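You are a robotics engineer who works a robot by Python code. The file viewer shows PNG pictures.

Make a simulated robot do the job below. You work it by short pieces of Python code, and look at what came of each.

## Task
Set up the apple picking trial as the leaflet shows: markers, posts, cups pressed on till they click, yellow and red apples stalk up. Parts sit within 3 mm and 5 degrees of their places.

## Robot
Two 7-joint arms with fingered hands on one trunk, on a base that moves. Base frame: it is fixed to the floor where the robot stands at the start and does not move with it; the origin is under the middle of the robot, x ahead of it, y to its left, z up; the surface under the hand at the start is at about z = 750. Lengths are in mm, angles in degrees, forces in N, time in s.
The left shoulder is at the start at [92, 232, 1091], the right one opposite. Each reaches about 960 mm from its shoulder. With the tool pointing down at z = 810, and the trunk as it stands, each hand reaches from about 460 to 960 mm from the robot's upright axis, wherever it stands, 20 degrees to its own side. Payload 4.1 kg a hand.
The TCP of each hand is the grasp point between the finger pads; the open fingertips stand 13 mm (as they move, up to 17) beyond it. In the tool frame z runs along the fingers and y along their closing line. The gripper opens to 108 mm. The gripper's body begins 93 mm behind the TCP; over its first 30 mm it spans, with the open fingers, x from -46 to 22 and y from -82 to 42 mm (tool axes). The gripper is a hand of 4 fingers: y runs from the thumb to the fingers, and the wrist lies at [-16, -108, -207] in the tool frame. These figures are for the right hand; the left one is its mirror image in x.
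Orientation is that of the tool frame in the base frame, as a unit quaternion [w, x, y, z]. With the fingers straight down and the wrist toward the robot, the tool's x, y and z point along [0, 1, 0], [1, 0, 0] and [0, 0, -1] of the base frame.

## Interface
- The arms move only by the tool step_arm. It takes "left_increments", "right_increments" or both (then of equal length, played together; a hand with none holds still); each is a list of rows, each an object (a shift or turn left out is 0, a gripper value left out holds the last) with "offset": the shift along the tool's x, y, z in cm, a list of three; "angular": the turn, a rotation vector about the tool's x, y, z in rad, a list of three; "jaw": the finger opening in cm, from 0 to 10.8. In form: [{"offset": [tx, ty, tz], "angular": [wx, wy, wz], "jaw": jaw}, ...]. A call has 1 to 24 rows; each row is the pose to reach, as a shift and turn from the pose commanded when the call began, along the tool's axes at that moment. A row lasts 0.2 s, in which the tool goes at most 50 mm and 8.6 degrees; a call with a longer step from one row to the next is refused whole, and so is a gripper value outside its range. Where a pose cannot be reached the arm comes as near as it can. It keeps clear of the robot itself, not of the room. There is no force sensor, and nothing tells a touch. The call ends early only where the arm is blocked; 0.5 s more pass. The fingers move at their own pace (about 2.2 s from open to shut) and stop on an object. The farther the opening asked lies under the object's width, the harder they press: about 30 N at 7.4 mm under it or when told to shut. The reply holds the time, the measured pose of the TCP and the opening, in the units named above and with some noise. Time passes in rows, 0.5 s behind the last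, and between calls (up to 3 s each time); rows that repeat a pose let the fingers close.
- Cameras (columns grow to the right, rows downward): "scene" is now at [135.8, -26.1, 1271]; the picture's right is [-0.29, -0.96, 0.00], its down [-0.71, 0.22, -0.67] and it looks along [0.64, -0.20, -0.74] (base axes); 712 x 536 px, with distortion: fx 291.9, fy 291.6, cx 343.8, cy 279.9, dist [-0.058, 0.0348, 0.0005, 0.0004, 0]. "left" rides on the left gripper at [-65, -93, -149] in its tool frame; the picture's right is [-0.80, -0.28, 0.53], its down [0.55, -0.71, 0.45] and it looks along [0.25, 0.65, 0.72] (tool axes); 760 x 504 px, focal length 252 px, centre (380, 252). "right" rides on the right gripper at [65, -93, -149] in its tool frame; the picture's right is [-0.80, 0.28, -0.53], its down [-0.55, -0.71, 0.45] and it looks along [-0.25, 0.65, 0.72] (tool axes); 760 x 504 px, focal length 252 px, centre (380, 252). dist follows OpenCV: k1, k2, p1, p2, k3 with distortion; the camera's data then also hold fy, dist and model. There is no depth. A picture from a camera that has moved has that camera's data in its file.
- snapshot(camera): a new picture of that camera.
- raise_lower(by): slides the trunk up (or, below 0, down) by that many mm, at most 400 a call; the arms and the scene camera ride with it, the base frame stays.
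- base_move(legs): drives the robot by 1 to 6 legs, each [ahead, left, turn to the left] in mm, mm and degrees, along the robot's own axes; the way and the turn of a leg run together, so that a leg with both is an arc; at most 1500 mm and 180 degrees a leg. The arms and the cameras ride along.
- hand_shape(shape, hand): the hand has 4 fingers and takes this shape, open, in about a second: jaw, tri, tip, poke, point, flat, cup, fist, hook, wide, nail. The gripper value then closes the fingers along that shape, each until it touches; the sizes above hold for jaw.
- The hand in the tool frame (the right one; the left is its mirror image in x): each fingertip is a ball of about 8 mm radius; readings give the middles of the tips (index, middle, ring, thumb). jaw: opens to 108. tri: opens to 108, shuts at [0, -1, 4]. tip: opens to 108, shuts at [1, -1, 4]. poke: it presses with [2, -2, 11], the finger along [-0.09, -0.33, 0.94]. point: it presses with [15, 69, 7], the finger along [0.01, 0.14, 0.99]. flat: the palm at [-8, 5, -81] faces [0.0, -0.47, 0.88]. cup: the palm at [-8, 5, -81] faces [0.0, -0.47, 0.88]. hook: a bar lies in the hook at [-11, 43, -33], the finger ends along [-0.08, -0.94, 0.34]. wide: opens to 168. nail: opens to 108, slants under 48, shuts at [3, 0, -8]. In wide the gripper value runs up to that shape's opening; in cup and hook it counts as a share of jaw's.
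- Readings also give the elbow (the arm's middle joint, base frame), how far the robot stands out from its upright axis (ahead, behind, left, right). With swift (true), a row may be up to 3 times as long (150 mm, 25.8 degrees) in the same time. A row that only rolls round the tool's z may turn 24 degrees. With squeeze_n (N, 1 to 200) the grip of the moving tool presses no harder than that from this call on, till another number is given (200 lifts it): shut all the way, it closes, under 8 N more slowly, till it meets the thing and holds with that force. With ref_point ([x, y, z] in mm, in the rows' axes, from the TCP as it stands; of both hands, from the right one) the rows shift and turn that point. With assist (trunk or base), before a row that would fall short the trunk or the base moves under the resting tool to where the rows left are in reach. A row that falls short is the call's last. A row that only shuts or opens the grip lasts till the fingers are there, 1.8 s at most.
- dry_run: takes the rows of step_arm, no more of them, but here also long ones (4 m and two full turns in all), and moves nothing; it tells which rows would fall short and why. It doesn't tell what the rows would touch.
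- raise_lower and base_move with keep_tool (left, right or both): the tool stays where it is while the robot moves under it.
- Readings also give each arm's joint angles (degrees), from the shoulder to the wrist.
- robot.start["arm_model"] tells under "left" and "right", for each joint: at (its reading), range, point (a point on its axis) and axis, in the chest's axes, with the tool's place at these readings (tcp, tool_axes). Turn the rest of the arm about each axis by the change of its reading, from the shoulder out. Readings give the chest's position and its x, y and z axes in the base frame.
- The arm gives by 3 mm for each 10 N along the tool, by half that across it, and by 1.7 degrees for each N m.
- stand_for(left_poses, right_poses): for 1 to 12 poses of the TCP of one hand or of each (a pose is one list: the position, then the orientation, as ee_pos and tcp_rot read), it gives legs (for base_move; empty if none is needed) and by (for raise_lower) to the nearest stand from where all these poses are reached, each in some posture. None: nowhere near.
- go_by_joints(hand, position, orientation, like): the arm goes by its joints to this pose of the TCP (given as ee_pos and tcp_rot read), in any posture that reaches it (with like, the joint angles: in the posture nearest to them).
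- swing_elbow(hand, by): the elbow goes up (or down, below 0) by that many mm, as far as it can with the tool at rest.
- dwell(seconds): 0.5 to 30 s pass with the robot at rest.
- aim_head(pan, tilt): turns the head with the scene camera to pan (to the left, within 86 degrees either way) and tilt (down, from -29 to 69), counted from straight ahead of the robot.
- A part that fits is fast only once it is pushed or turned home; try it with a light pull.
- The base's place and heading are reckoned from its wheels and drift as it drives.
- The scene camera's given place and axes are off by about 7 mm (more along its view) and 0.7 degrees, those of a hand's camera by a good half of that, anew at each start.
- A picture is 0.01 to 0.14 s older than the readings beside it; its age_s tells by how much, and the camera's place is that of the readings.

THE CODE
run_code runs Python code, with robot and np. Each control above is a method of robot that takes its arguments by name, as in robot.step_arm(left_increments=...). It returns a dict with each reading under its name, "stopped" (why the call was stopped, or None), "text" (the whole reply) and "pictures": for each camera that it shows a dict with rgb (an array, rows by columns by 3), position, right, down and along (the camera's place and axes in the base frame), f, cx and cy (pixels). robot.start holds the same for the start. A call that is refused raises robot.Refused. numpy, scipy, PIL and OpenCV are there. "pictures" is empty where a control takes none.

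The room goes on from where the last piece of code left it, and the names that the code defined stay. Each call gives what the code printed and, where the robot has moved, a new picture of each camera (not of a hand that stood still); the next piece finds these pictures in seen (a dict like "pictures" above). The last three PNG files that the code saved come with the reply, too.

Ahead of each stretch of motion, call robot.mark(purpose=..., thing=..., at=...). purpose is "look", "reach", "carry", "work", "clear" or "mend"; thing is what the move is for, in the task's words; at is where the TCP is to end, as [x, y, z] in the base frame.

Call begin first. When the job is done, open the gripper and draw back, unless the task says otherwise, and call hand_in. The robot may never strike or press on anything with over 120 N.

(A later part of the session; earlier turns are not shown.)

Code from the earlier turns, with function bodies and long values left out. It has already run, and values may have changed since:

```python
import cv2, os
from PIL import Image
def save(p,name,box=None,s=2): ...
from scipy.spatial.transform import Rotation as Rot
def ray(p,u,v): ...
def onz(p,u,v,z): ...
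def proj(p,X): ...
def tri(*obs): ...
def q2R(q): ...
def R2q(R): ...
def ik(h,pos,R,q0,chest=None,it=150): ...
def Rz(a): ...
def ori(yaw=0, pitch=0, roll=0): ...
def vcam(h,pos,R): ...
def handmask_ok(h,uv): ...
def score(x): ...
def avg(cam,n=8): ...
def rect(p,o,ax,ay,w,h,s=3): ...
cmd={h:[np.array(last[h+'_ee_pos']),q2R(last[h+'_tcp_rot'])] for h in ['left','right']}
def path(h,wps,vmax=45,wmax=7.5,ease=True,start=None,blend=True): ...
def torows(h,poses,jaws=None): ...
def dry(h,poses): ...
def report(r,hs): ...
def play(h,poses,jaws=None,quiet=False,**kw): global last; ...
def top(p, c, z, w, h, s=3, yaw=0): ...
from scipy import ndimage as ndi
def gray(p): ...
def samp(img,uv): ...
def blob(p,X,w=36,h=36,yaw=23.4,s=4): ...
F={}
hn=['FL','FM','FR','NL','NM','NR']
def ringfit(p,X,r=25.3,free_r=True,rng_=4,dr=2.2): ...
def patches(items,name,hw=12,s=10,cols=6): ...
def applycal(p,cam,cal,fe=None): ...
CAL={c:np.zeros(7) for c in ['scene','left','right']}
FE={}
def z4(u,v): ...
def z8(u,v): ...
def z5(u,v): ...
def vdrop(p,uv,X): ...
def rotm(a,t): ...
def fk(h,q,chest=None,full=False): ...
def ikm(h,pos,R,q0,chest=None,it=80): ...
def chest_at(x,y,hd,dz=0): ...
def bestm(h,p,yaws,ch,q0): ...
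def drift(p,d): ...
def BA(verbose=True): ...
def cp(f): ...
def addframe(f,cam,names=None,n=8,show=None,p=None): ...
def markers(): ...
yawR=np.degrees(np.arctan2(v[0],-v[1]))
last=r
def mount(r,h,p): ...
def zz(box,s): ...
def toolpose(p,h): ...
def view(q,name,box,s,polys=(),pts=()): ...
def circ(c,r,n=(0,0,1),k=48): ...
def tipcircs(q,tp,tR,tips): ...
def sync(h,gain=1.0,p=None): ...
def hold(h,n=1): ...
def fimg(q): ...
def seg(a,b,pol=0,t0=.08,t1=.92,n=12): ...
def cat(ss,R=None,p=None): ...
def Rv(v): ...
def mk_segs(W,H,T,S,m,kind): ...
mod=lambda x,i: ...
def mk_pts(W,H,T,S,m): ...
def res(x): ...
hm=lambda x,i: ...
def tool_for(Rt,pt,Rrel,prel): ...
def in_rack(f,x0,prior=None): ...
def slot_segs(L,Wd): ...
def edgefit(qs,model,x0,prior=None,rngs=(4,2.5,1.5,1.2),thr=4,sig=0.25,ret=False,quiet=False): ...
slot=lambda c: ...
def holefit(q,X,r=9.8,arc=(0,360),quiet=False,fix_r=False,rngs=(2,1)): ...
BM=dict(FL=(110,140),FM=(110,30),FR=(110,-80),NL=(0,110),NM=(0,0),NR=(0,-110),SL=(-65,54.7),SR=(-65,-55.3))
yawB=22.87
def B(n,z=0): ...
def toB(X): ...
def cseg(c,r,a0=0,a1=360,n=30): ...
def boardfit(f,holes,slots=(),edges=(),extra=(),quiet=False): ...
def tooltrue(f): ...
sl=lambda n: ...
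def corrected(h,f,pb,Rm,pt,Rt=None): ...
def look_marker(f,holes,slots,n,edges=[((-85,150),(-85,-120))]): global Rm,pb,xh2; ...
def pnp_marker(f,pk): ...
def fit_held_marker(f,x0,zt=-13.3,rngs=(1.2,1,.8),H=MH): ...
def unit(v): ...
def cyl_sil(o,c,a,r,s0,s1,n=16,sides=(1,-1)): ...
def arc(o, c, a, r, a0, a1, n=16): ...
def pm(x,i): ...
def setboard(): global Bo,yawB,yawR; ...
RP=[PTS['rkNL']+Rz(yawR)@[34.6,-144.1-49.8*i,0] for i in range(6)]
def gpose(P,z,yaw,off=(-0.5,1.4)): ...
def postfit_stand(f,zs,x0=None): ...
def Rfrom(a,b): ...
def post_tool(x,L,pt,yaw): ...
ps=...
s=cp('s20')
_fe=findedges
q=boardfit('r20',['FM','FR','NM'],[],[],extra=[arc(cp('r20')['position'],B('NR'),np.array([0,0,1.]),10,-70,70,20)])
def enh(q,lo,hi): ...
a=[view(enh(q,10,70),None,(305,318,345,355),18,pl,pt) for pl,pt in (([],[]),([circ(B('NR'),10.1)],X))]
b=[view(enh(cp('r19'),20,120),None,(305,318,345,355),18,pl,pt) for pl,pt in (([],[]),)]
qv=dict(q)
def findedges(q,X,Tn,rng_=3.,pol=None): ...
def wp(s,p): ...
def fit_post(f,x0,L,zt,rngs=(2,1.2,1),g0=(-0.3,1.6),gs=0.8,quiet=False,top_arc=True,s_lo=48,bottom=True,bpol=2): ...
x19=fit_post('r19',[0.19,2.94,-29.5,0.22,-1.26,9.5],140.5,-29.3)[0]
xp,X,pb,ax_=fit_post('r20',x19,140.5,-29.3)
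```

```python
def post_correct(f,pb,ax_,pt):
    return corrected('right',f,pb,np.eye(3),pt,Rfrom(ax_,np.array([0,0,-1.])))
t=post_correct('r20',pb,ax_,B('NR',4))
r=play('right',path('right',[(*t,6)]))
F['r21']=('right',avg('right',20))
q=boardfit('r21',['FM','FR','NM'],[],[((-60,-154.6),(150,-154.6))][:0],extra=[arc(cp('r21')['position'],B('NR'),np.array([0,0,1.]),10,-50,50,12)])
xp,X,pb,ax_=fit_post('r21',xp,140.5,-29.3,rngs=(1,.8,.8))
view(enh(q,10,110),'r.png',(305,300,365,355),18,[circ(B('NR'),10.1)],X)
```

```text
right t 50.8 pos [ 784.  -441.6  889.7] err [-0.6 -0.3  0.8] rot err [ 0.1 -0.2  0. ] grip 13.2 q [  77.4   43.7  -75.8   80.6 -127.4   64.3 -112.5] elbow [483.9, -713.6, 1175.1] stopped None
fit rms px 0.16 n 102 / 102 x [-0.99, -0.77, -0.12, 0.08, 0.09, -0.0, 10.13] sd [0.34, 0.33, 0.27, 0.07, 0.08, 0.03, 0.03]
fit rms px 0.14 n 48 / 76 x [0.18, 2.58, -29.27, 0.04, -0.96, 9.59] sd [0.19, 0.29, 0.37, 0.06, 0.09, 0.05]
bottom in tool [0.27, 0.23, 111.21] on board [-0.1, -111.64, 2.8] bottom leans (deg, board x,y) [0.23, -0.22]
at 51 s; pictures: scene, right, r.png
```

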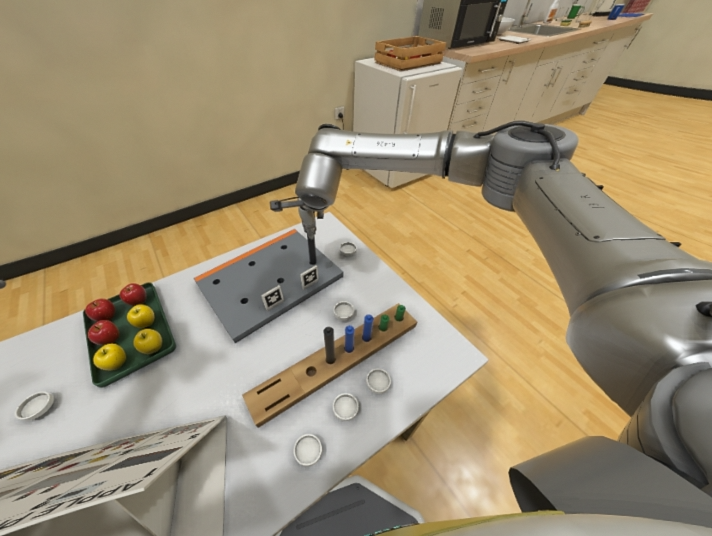

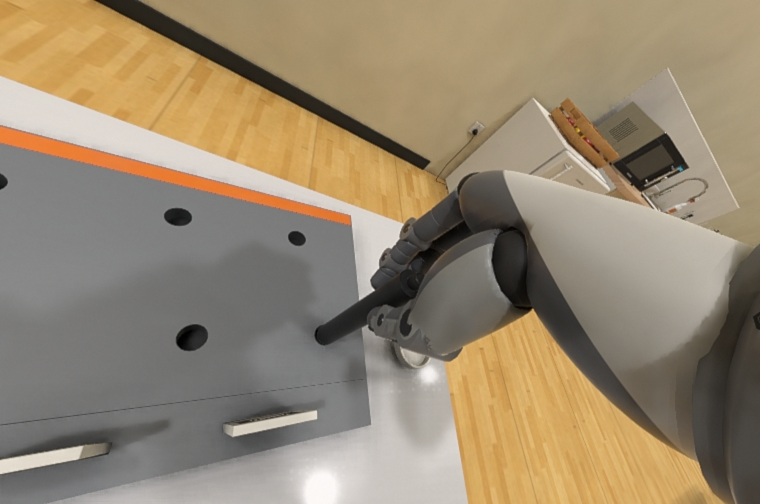

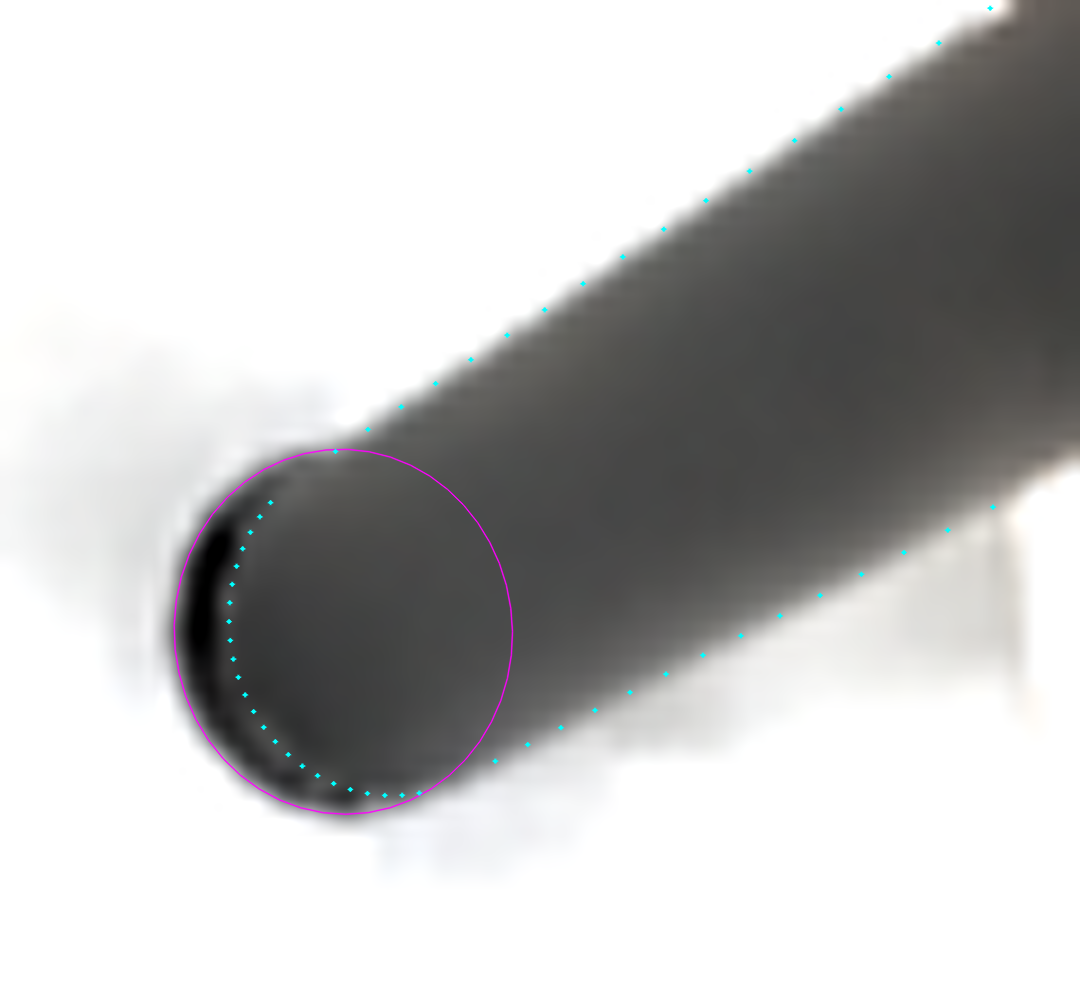

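```python
robot.mark(purpose='work',thing='first black post into its hole',at=(cmd['right'][0]-[0,0,24]).tolist())
p0=cmd['right'][0]+Rz(yawB)@[0.1,1.4,0];R0=cmd['right'][1]
r=play('right',[(p0-[0,0,z],R0) for z in (0.4,1.5,3,5,8)])
F['r22']=('right',avg('right',12))
q=boardfit('r22',['FM','FR','NM'],[],[])
tp,tR=tooltrue('r22');print(tp,cmd['right'][0],toB(tp+tR@[0.27,0.23,111.2]))
a=[cv2.resize(enh(F[k][1],0,160)['rgb'][255:360,300:430],None,fx=5.8,fy=5.8,interpolation=cv2.INTER_CUBIC) for k in ['r21','r22']]
Image.fromarray(np.hstack(a)).save('r.png')
```

```text
right t 52.3 pos [ 782.1 -438.3  881.6] err [-2.1  1.7  0.7] rot err [ 0.1 -0.2  0. ] grip 12.6 q [  76.9   43.1  -76.    80.3 -128.1   64.  -112. ] elbow [485.6, -714.4, 1170.6] stopped None
fit rms px 0.15 n 89 / 90 x [0.93, -0.39, 1.54, 0.0, 0.05, 0.03, 10.13] sd [0.38, 0.34, 0.36, 0.07, 0.1, 0.03, 0.03]
[ 785.1 -438.9  880. ] [ 784.2 -440.   880.9] [   0.1 -109.2   -5.3]
at 52 s; pictures: scene, right, r.png
```

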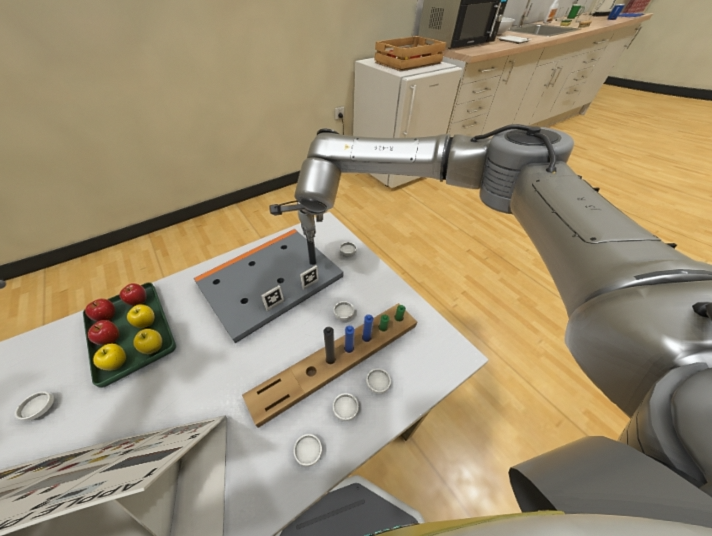

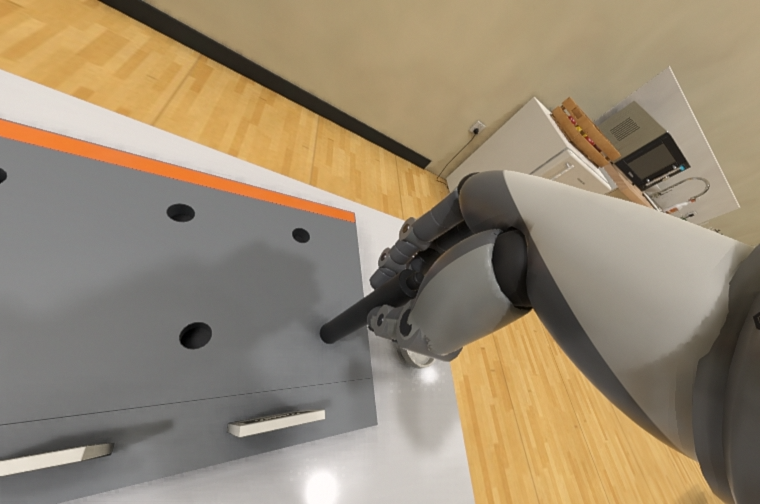

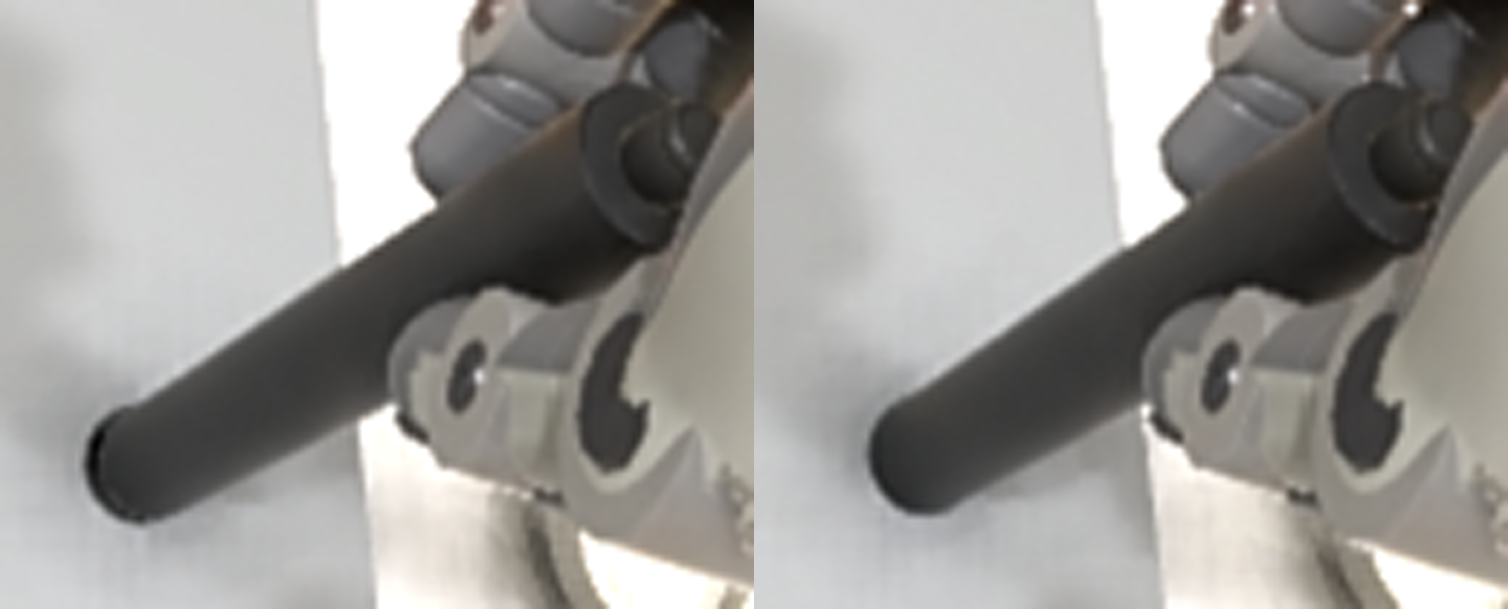

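```python
p0=cmd['right'][0]+Rz(yawB)@[0,-0.5,0];R0=cmd['right'][1]
r=play('right',[(p0-[0,0,z],R0) for z in (3,7,11,14.5,17)])
F['r23']=('right',avg('right',12))
q=boardfit('r23',['FM','FR','NM'],[],[])
tp,tR=tooltrue('r23');print(tp,cmd['right'][0],toB(tp+tR@[0.27,0.23,111.2]))
a=[cv2.resize(enh(F[k][1],0,160)['rgb'][255:360,300:430],None,fx=5.8,fy=5.8,interpolation=cv2.INTER_CUBIC) for k in ['r22','r23']]
Image.fromarray(np.hstack(a)).save('r.png')
```

```text
right t 53.8 pos [ 786.  -438.   867.1] err [1.6 2.4 3.2] rot err [ 0.2 -0.4  0.1] grip 12.9 q [  76.    42.2  -76.5   79.  -129.1   62.7 -111.8] elbow [486.0, -710.6, 1162.8] stopped None
fit rms px 0.13 n 90 / 90 x [-0.07, -0.41, 1.35, 0.03, 0.1, 0.06, 10.15] sd [0.36, 0.3, 0.35, 0.07, 0.1, 0.03, 0.02]
[ 787.  -437.8  866.8] [ 784.4 -440.4  863.9] [   2.8 -109.1  -18.4]
at 54 s; pictures: scene, right, r.png
```

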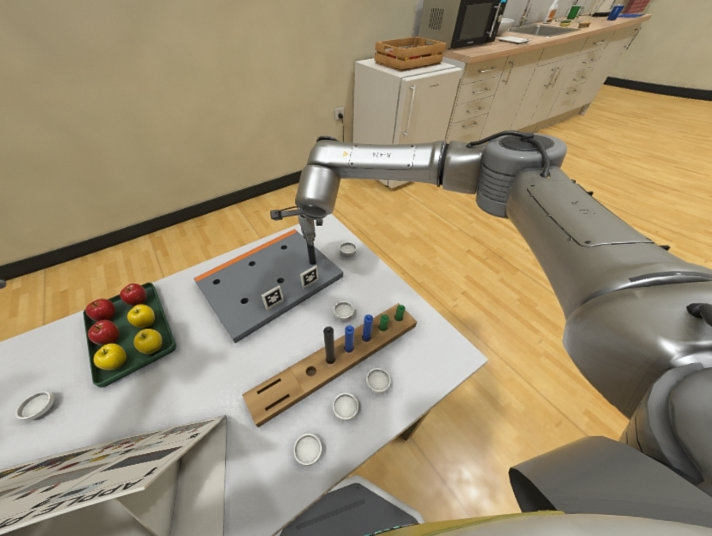

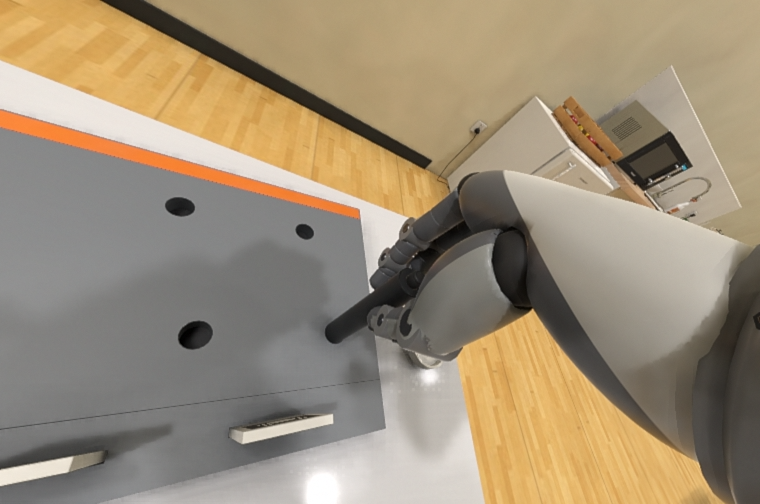

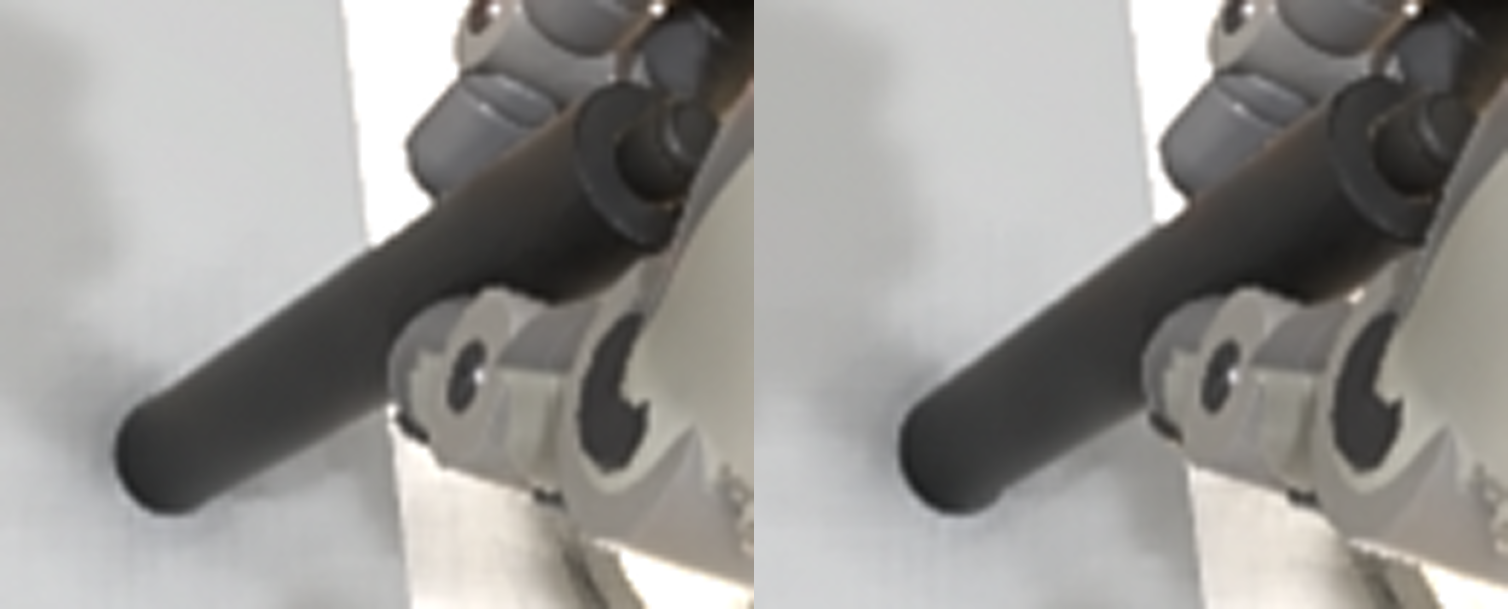

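```python
POSTH={'NR':120.7}   # shoulder heights of the placed posts above the board
CUPON=set();APPLEON=set()
HANDPOLY=np.array([(362,262),(395,215),(452,182),(468,165),(520,163),(760,235),(760,504),(690,504),(690,470),(600,425),(535,325),(470,372),(425,372),(358,345)],np.float32)
def occl(q,h,extra=()):
    H,W=q['rgb'].shape[:2];m=np.zeros((H,W),np.uint8)
    if h!='scene':
        hp=HANDPOLY.copy()
        if h=='left':hp[:,0]=759-hp[:,0]
        cv2.fillPoly(m,[hp.astype(np.int32)],1)
    objs=list(extra)
    for n,hh in POSTH.items():
        objs.append(np.vstack([circ(B(n),11,k=12),circ(B(n,hh+8),11,k=12)]))
        if n in CUPON: objs.append(np.vstack([circ(B(n,hh+5),28,k=16),circ(B(n,hh+23),28,k=16)]))
        if n in APPLEON: objs.append(np.vstack([circ(B(n,hh+z),r_,k=16) for z,r_ in ((20,30),(45,38),(75,28))]))
    for n in ('SL','SR'): objs.append(np.array([B((BM[n][0]+a,BM[n][1]+b),z) for a in(-3,3) for b in(-26,26) for z in (0,58)]))
    for X in objs:
        X=X[(X-q['position'])@q['along']>15]
        if len(X)>3: cv2.fillConvexPoly(m,cv2.convexHull(np.clip(proj(q,X),-3000,3000).astype(np.float32)).astype(np.int32),1)
    return cv2.dilate(m,np.ones((7,7),np.uint8))
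def visible(q,m,X):
    uv=np.round(proj(q,X)).astype(int);H,W=m.shape
    ok=(uv[:,0]>6)&(uv[:,0]<W-7)&(uv[:,1]>6)&(uv[:,1]<H-7)&((X-q['position'])@q['along']>20)
    ok[ok]=m[uv[ok,1],uv[ok,0]]==0;return ok
CORN=[(-85,184.6),(164.4,184.6),(164.4,-154.8),(-85,-154.8)]
def boardauto(f,extra_occ=(),target=None,quiet=False,show=None):
    cam,p=F[f];FE.pop(f,None);q=cp(f);m=occl(q,cam,extra_occ)
    hs=[n for n in hn if n not in POSTH and n!=target]
    def feats(r_,b_):
        ss=[cseg(B(n),r_) for n in hs]
        ss+=[seg(B((CORN[i][0]+np.sign(CORN[i][0])*b_,CORN[i][1]+np.sign(CORN[i][1])*b_)),B((CORN[(i+1)%4][0]+np.sign(CORN[(i+1)%4][0])*b_,CORN[(i+1)%4][1]+np.sign(CORN[(i+1)%4][1])*b_)),t0=.03,t1=.97,n=14) for i in range(4)]
        return ss
    ok=visible(q,m,cat(feats(10,0))[0])
    ta=(lambda r_:[arc(q['position'],B(target),np.array([0,0,1.]),r_,-55,55,24)]) if target else (lambda r_:[])
    ok=np.r_[ok,np.ones(24 if target else 0,bool)]
    def model(x,i):
        X,Tn,pol=cat(feats(x[6],x[7])+ta(x[6]));R=Rv(x[3:6]);c=q['position']
        return ((X-c)@R.T+c+x[:3])[ok],(Tn@R.T)[ok],pol[ok]
    x=edgefit([q],model,np.r_[np.zeros(6),10,0],prior=lambda x:np.r_[x[:3]/1.2,x[3:6]/.1,(x[6]-10.05)/.12,x[7]/.3],rngs=(3,2,1),quiet=quiet)
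    X=model(x,0)[0]
    if show: view(q,show,(0,0,760,504),2,pts=X)
    R=Rv(x[3:6]);C=np.c_[q['right'],q['down'],q['along']];pos=q['position']-R.T@x[:3];C2=R.T@C
    C0=np.c_[p['right'],p['down'],p['along']];U,_,Vt=np.linalg.svd(C0);C0=U@Vt
    FE[f]=np.r_[C0.T@(pos-p['position']),np.degrees(Rot.from_matrix(C0.T@C2).as_rotvec())]-CAL[cam][:6]
    return cp(f)
def heldhull(f,z0,z1,r_):
    tp,tR=tooltrue(f);return [np.vstack([circ(tp+tR[:,2]*z,r_,k=12) for z in (z0,z1)])]
POSTH.pop('NR');q=boardauto('r20',heldhull('r20',-30,112,13),'NR',show='l.png');fit_post('r20',xp,140.5,-29.3);POSTH['NR']=120.7
fi=[23]
def shot(h,n=10):
    fi[0]+=1;f=h[0]+str(fi[0]);F[f]=(h,avg(h,n));return f
def release_post(what,up=58):
    robot.mark(purpose='clear',thing=what,at=(cmd['right'][0]+[0,0,up]).tolist())
    p0=cmd['right'][0]+[0,0,2.5];R0=cmd['right'][1]
    play('right',[(p0,R0),(p0,R0)],[None,3.6],quiet=True)
release_post('first black post')
p0=cmd['right'][0].copy();g,R=gpose(RP[1],866,yawR)
robot.mark(purpose='reach',thing='second black post',at=g.tolist())
ps=path('right',[(p0+[0,0,56],None,24),(p0+[-50,5,72],None,40),(g+[40,0,72],R,46),(g+[0,0,56],R,35),(g+[0,0,30],R,24),(g,R,17)])
print(dry('right',ps)['text'],len(ps))
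r=play('right',ps)
f=shot('right',6);sync('right',0.3,F[f][1])
x,X=postfit_stand(f,895.3,np.r_[RP[1][:2],895.3,0,0])
view(cp(f),'r.png',(290,240,450,380),7,pts=X)
```

```text
fit rms px 0.13 n 151 / 152 x [-1.07, -1.54, -0.88, -0.08, 0.01, 0.01, 10.13, 0.16] sd [0.25, 0.2, 0.17, 0.04, 0.05, 0.02, 0.02, 0.07]
fit rms px 0.19 n 59 / 76 x [0.13, 2.55, -29.3, 0.11, -1.01, 9.6] sd [0.19, 0.29, 0.37, 0.06, 0.08, 0.05]
bottom in tool [0.4, 0.06, 111.17] on board [1.72, -109.47, 11.94] bottom leans (deg, board x,y) [0.12, -0.1]
every row is in reach
right fingertips at the last pose, as now bent (base frame): [[499.0, -390.0, 862.0], [506.0, -409.0, 862.0], [478.0, -435.0, 927.0], [453.0, -416.0, 863.0]] 14
right t 58.6 pos [ 478.9 -406.9  865.6] err [ 1.9  0.9 -0.4] rot err [-0.3  0.  -0.1] grip 37.9 q [  71.    51.1  -79.   136.7 -141.1   81.7  -92.1] elbow [454.8, -767.7, 1151.0] stopped None
right tool [ 477.7 -406.9  866.4] d [0.7 1.  0.4] drot [-0.15, 0.09, 0.01]
fit rms px 0.22 n 35 / 48 x [477.53, -407.63, 895.79, 0.22, 0.17] sd [0.33, 0.12, 0.4, 0.17, 0.08]
in tool [ -0.7  -0.5 -29.4]
at 59 s; pictures: scene, right, l.png, r.png
```

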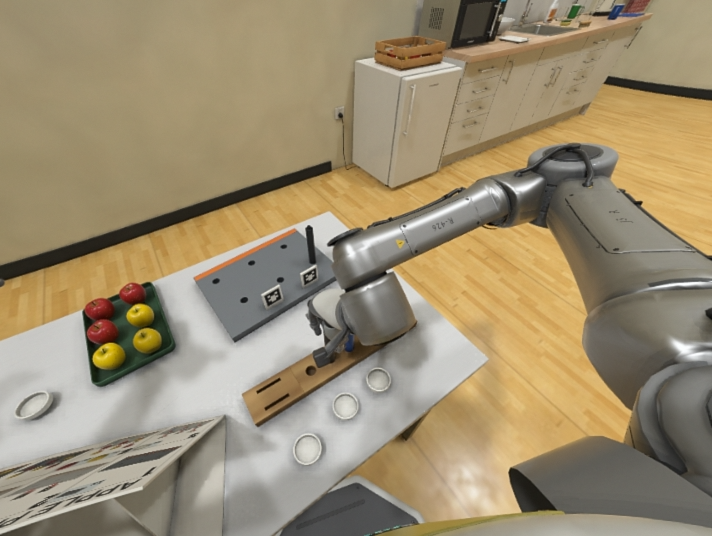

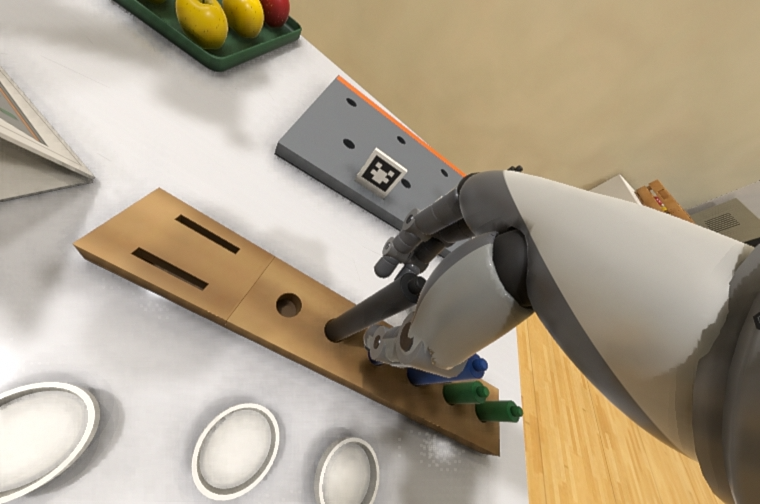

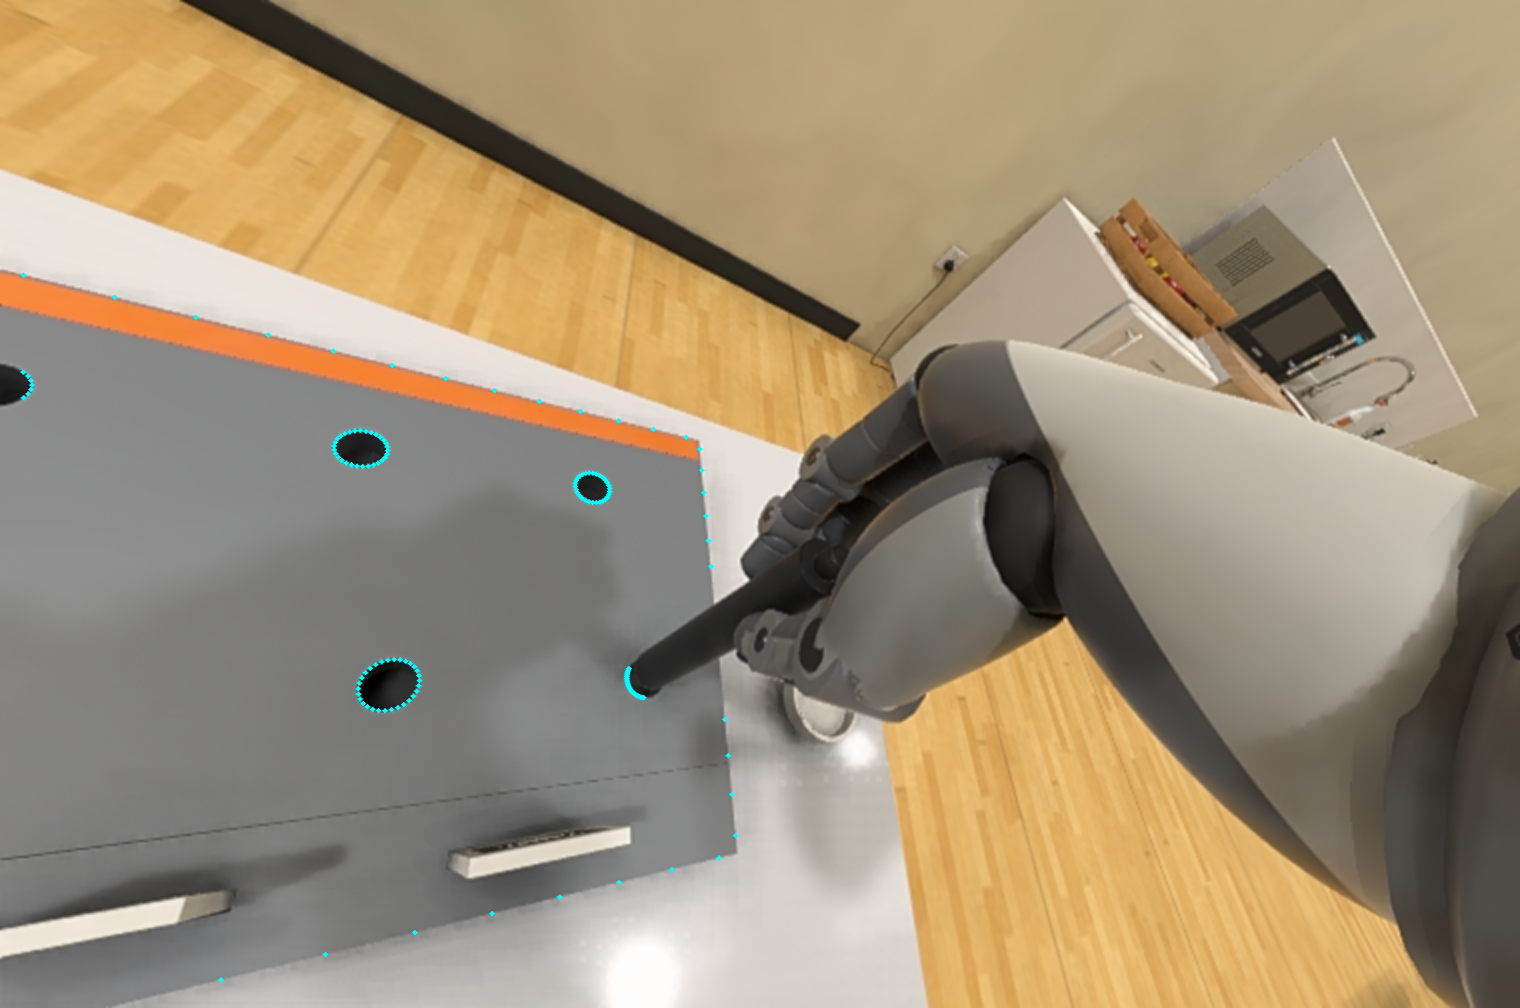

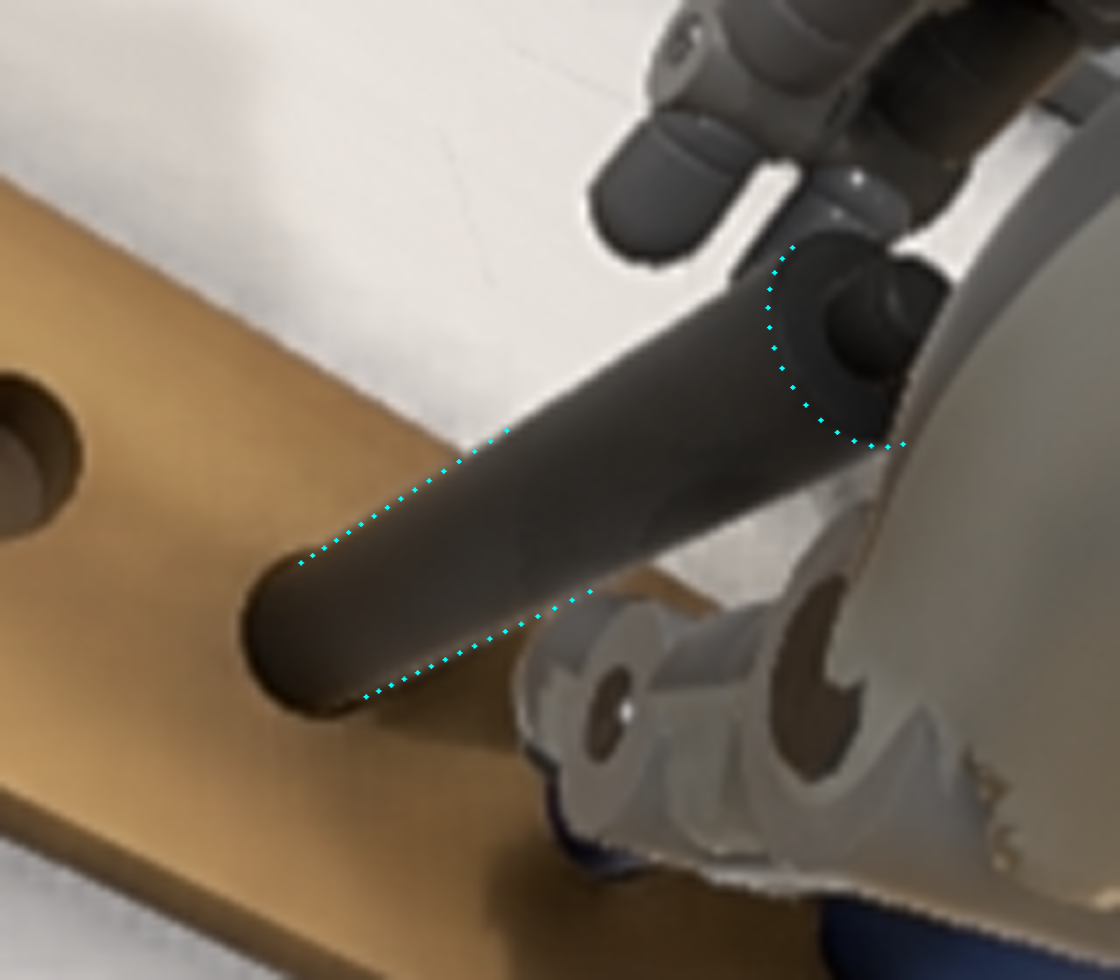

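```python
def grip_post(f,x,want=(0.1,1.8)):
    tp,tR=tooltrue(f);rel=tR.T@(x[:3]-tp)
    p0=cmd['right'][0]+cmd['right'][1]@[rel[0]-want[0],rel[1]-want[1],0];R0=cmd['right'][1]
    r=play('right',[(p0,R0),(p0,R0)],[2.8,0.0],squeeze_n=20);print(r['right_fingertips']);return p0
def over_hole(n,x0,L,zt,**kw):
    global xp,X,pb,ax_,f
    f=shot('right',20);sync('right',0.2,F[f][1])
    q=boardauto(f,heldhull(f,zt,L+zt,13),n)
    xp,X,pb,ax_=fit_post(f,x0,L,zt,**kw)
    print('offset from hole',np.round(toB(pb)-np.r_[BM[n],0],2).tolist())
    c=proj(q,pb)[0].astype(int)
    a=view(enh(q,5,130),None,(c[0]-22,c[1]-32,c[0]+38,c[1]+23),12,[circ(B(n),10.1)],X)
    b=view(enh(q,0,200),None,(300,250,420,360),6,[],X)
    Image.fromarray(np.hstack([a,b])).save('r.png')
p0=grip_post(f,x)
pa,Ra=post_tool(xp,140.5,B('NL',12),10)
robot.mark(purpose='carry',thing='second black post',at=pa.tolist())
ps=path('right',[(p0+[0,0,24],None,9),(p0+[5,2,48],None,20),(p0+[70,45,92],None,40),(pa+[-25,-18,62],Ra,45),(pa+[0,0,35],None,30),(pa,Ra,20)])
r=play('right',ps)
over_hole('NL',xp,140.5,-29.2)
```

```text
right t 60.4 pos [ 477.  -408.6  866.5] err [1.7 0.4 0.4] rot err [-0.2  0.  -0.1] grip 10.6 q [  71.    51.4  -79.   137.2 -141.1   81.8  -92. ] elbow [454.7, -771.1, 1153.0] stopped None
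[[10.7, 13.2, 4.7], [-10.1, 10.7, 4.3], [-27.3, -6.6, -64.1], [0.0, -15.4, 2.3]]
right t 63.9 pos [ 700.8 -236.1  898. ] err [0.3 1.5 0.7] rot err [-0.  -0.   0.3] grip 8.1 q [  83.    25.5  -75.8   83.2 -129.9   70.5 -108.8] elbow [518.0, -593.8, 1168.7] stopped None
right tool [ 701.4 -238.3  898.6] d [ 0.9 -0.7  1.4] drot [-0.14, -0.17, 0.16]
fit rms px 0.26 n 90 / 91 x [-0.15, -0.13, 0.89, -0.08, -0.07, -0.01, 10.05, 0.84] sd [0.35, 0.22, 0.36, 0.04, 0.08, 0.03, 0.05, 0.11]
fit rms px 0.1 n 53 / 76 x [1.31, 4.42, -29.2, 0.32, -3.06, 9.66] sd [0.18, 0.29, 0.37, 0.06, 0.09, 0.04]
bottom in tool [2.1, -3.08, 111.1] on board [-2.05, 111.65, 12.35] bottom leans (deg, board x,y) [-1.91, 0.65]
offset from hole [-2.05, 1.65, 12.35]
at 64 s; pictures: scene, right, r.png
```

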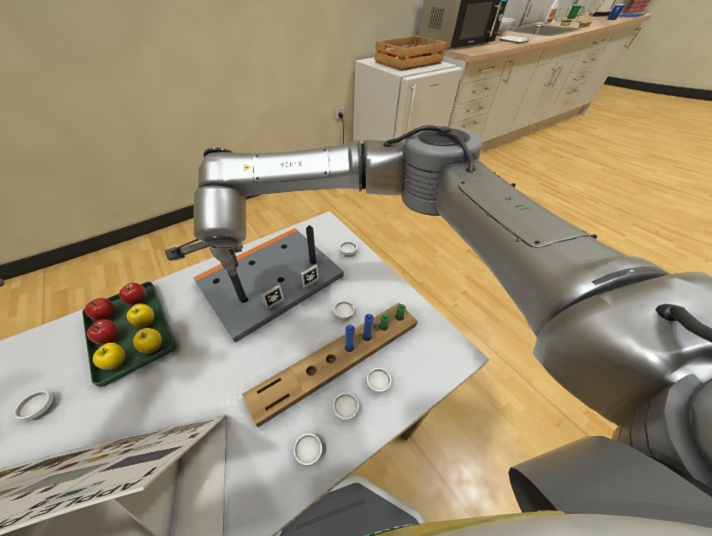

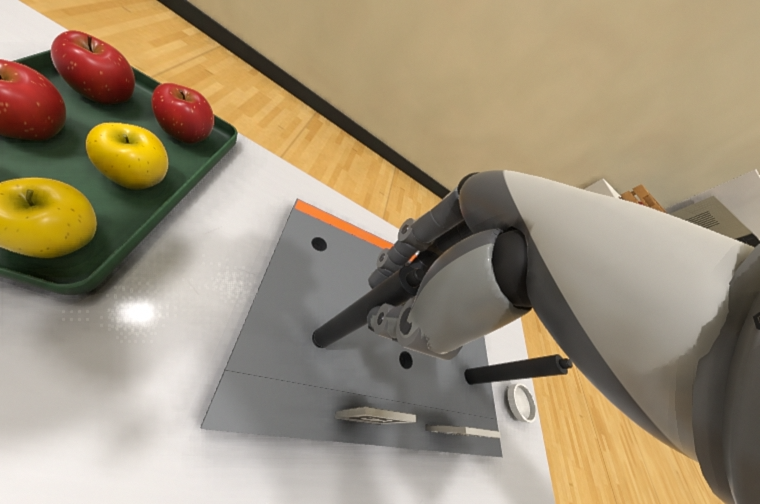

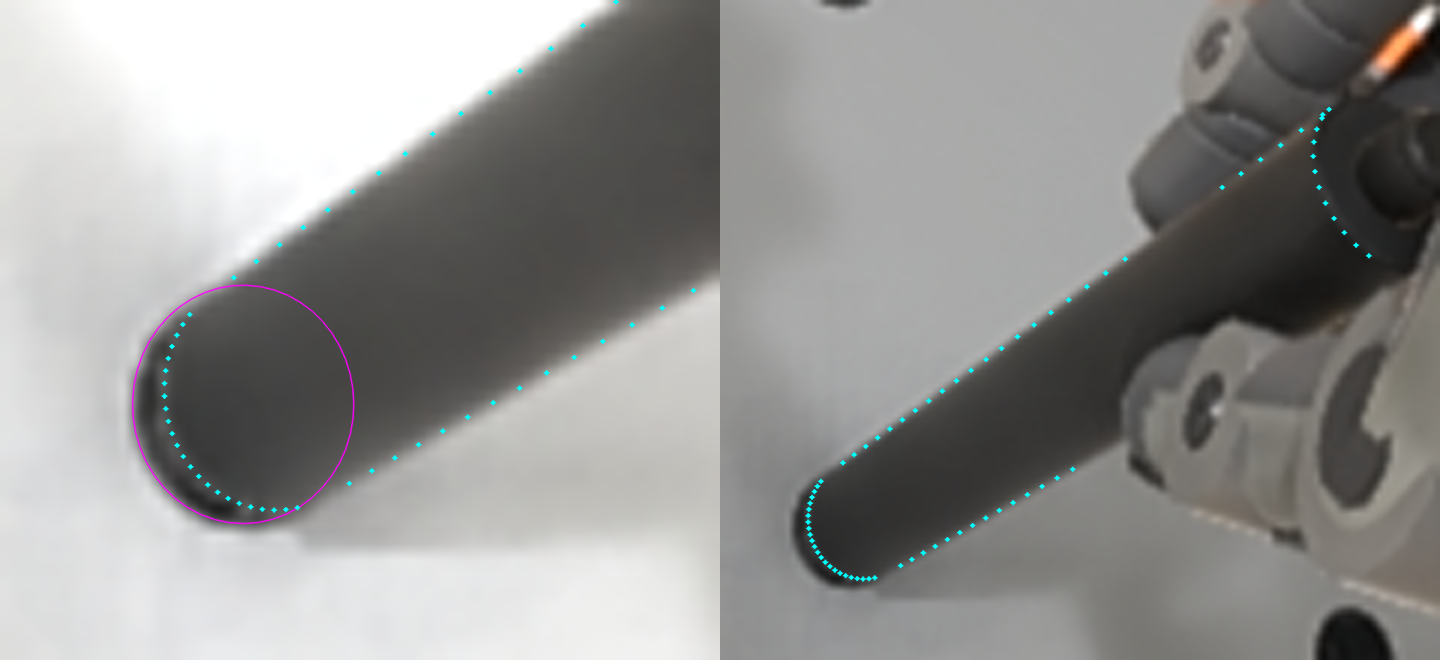

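```python
print(last['right_fingertips'])
t=post_correct(f,pb,ax_,B('NL',4))
r=play('right',path('right',[(*t,6)]));print(r['right_fingertips'])
over_hole('NL',xp,140.5,-29.2,rngs=(1,.8,.8))
```

```text
[[10.0, 14.1, 5.4], [-10.1, 10.7, 4.3], [-26.8, -4.6, -70.9], [-0.1, -14.1, 3.1]]
right t 64.8 pos [ 699.8 -238.1  889.8] err [0.5 0.6 0.6] rot err [ 0.1 -0.1  0. ] grip 8.1 q [  82.4   25.5  -76.6   84.9 -132.9   70.2 -106.2] elbow [519.2, -593.3, 1165.5] stopped None
[[10.0, 14.1, 5.4], [-10.1, 10.7, 4.3], [-26.8, -4.6, -70.9], [-0.1, -14.1, 3.1]]
right tool [ 699.5 -237.4  888.1] d [ 0.2  1.3 -1.1] drot [0.09, 0.06, 0.15]
fit rms px 0.3 n 90 / 90 x [-0.05, 1.01, -1.9, -0.05, 0.0, 0.0, 10.08, 1.0] sd [0.33, 0.21, 0.36, 0.04, 0.08, 0.02, 0.05, 0.11]
fit rms px 0.14 n 47 / 76 x [0.91, 4.42, -29.27, 0.68, -2.71, 9.7] sd [0.19, 0.29, 0.37, 0.1, 0.12, 0.05]
bottom in tool [2.57, -2.22, 111.06] on board [0.71, 111.41, 4.86] bottom leans (deg, board x,y) [0.37, 0.48]
offset from hole [0.71, 1.41, 4.86]
at 65 s; pictures: scene, right, r.png
```

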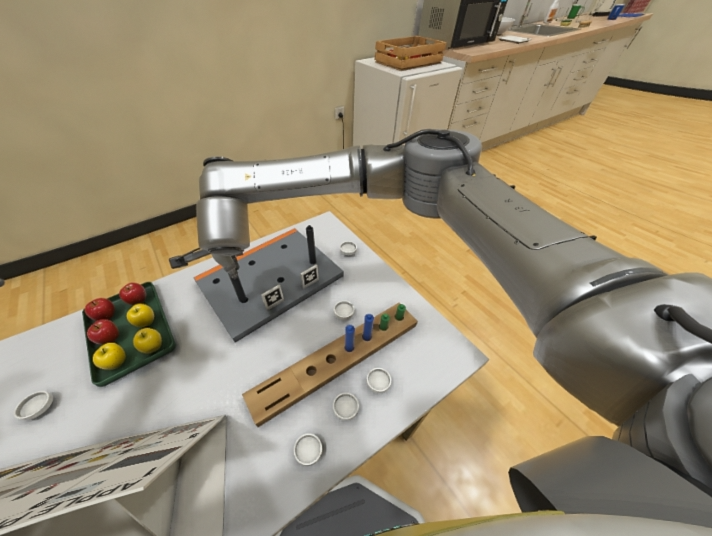

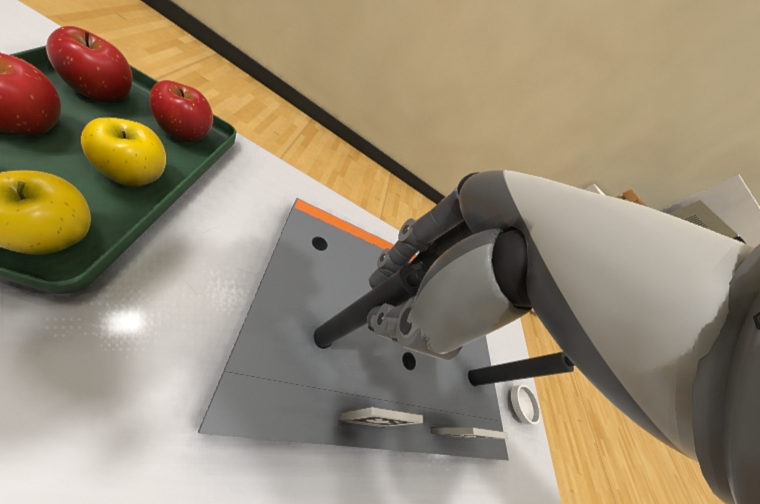

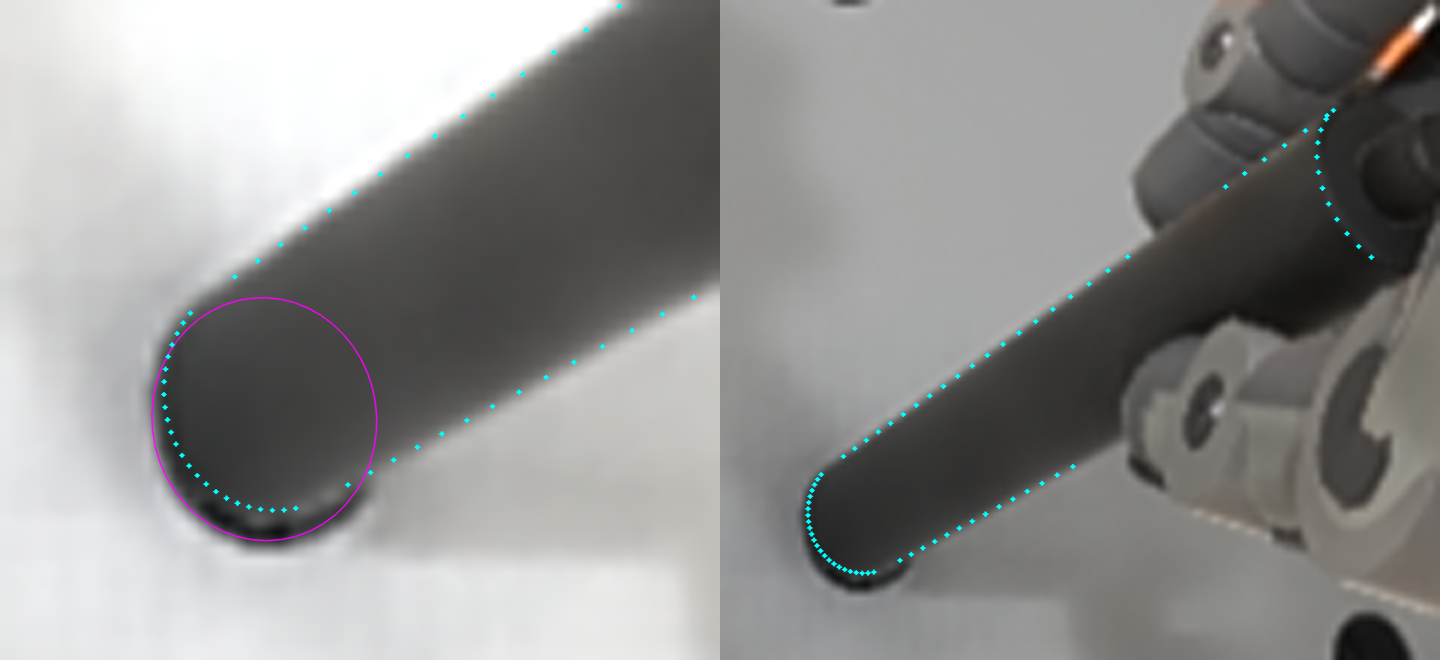

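```python
def boardauto(f,extra_occ=(),target=None,quiet=False,show=None,tarc=(-55,55)):
    cam,p=F[f];FE.pop(f,None);q=cp(f);m=occl(q,cam,extra_occ)
    hs=[n for n in hn if n not in POSTH and n!=target]
    def feats(r_,b_):
        ss=[cseg(B(n),r_) for n in hs]
        C=[B((a+np.sign(a)*b_,b+np.sign(b)*b_)) for a,b in CORN]
        return ss+[seg(C[i],C[(i+1)%4],t0=.03,t1=.97,n=14) for i in range(4)]
    X0,T0,_=cat(feats(10,0));ok=visible(q,m,X0)
    k=30*len(hs);Xe,Te=X0[k:],T0[k:];out=np.cross([0,0,1.],Te);out*=np.sign(((Xe-B((40,15)))*out).sum(1))[:,None]
    uv=proj(q,Xe);t=proj(q,Xe+Te)-uv;t/=np.linalg.norm(t,axis=1)[:,None];dv=proj(q,Xe-[0,0,21])-uv;wd=np.abs(dv[:,0]*t[:,1]-dv[:,1]*t[:,0])
    ok[k:]&=~((((q['position']-Xe)*out).sum(1)>0)&(wd<6))
    ta=(lambda r_:[arc(q['position'],B(target),np.array([0,0,1.]),r_,*tarc,24)]) if target else (lambda r_:[])
    ok=np.r_[ok,np.ones(24 if target else 0,bool)]
    def model(x,i):
        X,Tn,pol=cat(feats(x[6],x[7])+ta(x[6]));R=Rv(x[3:6]);c=q['position']
        return ((X-c)@R.T+c+x[:3])[ok],(Tn@R.T)[ok],pol[ok]
    x=edgefit([q],model,np.r_[np.zeros(6),10,0],prior=lambda x:np.r_[x[:3]/1.2,x[3:6]/.1,(x[6]-10.08)/.1,(x[7]-.15)/.15],rngs=(3,2,1),quiet=quiet)
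    X=model(x,0)[0]
    if show: view(q,show,(0,0,760,504),2,pts=X)
    R=Rv(x[3:6]);C=np.c_[q['right'],q['down'],q['along']];pos=q['position']-R.T@x[:3];C2=R.T@C
    C0=np.c_[p['right'],p['down'],p['along']];U,_,Vt=np.linalg.svd(C0);C0=U@Vt
    FE[f]=np.r_[C0.T@(pos-p['position']),np.degrees(Rot.from_matrix(C0.T@C2).as_rotvec())]-CAL[cam][:6]
    return cp(f)
q=boardauto(f,heldhull(f,-29,111,13),'NL',show='l.png',tarc=(-75,10))
xp,X,pb,ax_=fit_post(f,xp,140.5,-29.2,rngs=(1,.8,.8))
off=toB(pb)-np.r_[BM['NL'],0];print(off)
c=proj(q,pb)[0].astype(int);view(enh(q,5,130),'r.png',(c[0]-22,c[1]-32,c[0]+38,c[1]+23),12,[circ(B('NL'),10.1)],X)
```

```text
fit rms px 0.15 n 64 / 76 x [-0.64, 0.44, -0.91, 0.01, 0.01, -0.0, 10.02, 0.21] sd [0.36, 0.25, 0.35, 0.04, 0.08, 0.03, 0.05, 0.13]
fit rms px 0.14 n 47 / 76 x [0.91, 4.42, -29.28, 0.67, -2.7, 9.7] sd [0.19, 0.29, 0.37, 0.1, 0.13, 0.05]
bottom in tool [2.55, -2.19, 111.06] on board [1.41, 111.42, 3.93] bottom leans (deg, board x,y) [0.36, 0.41]
[1.4 1.4 3.9]
at 65 s; pictures: l.png, r.png
```

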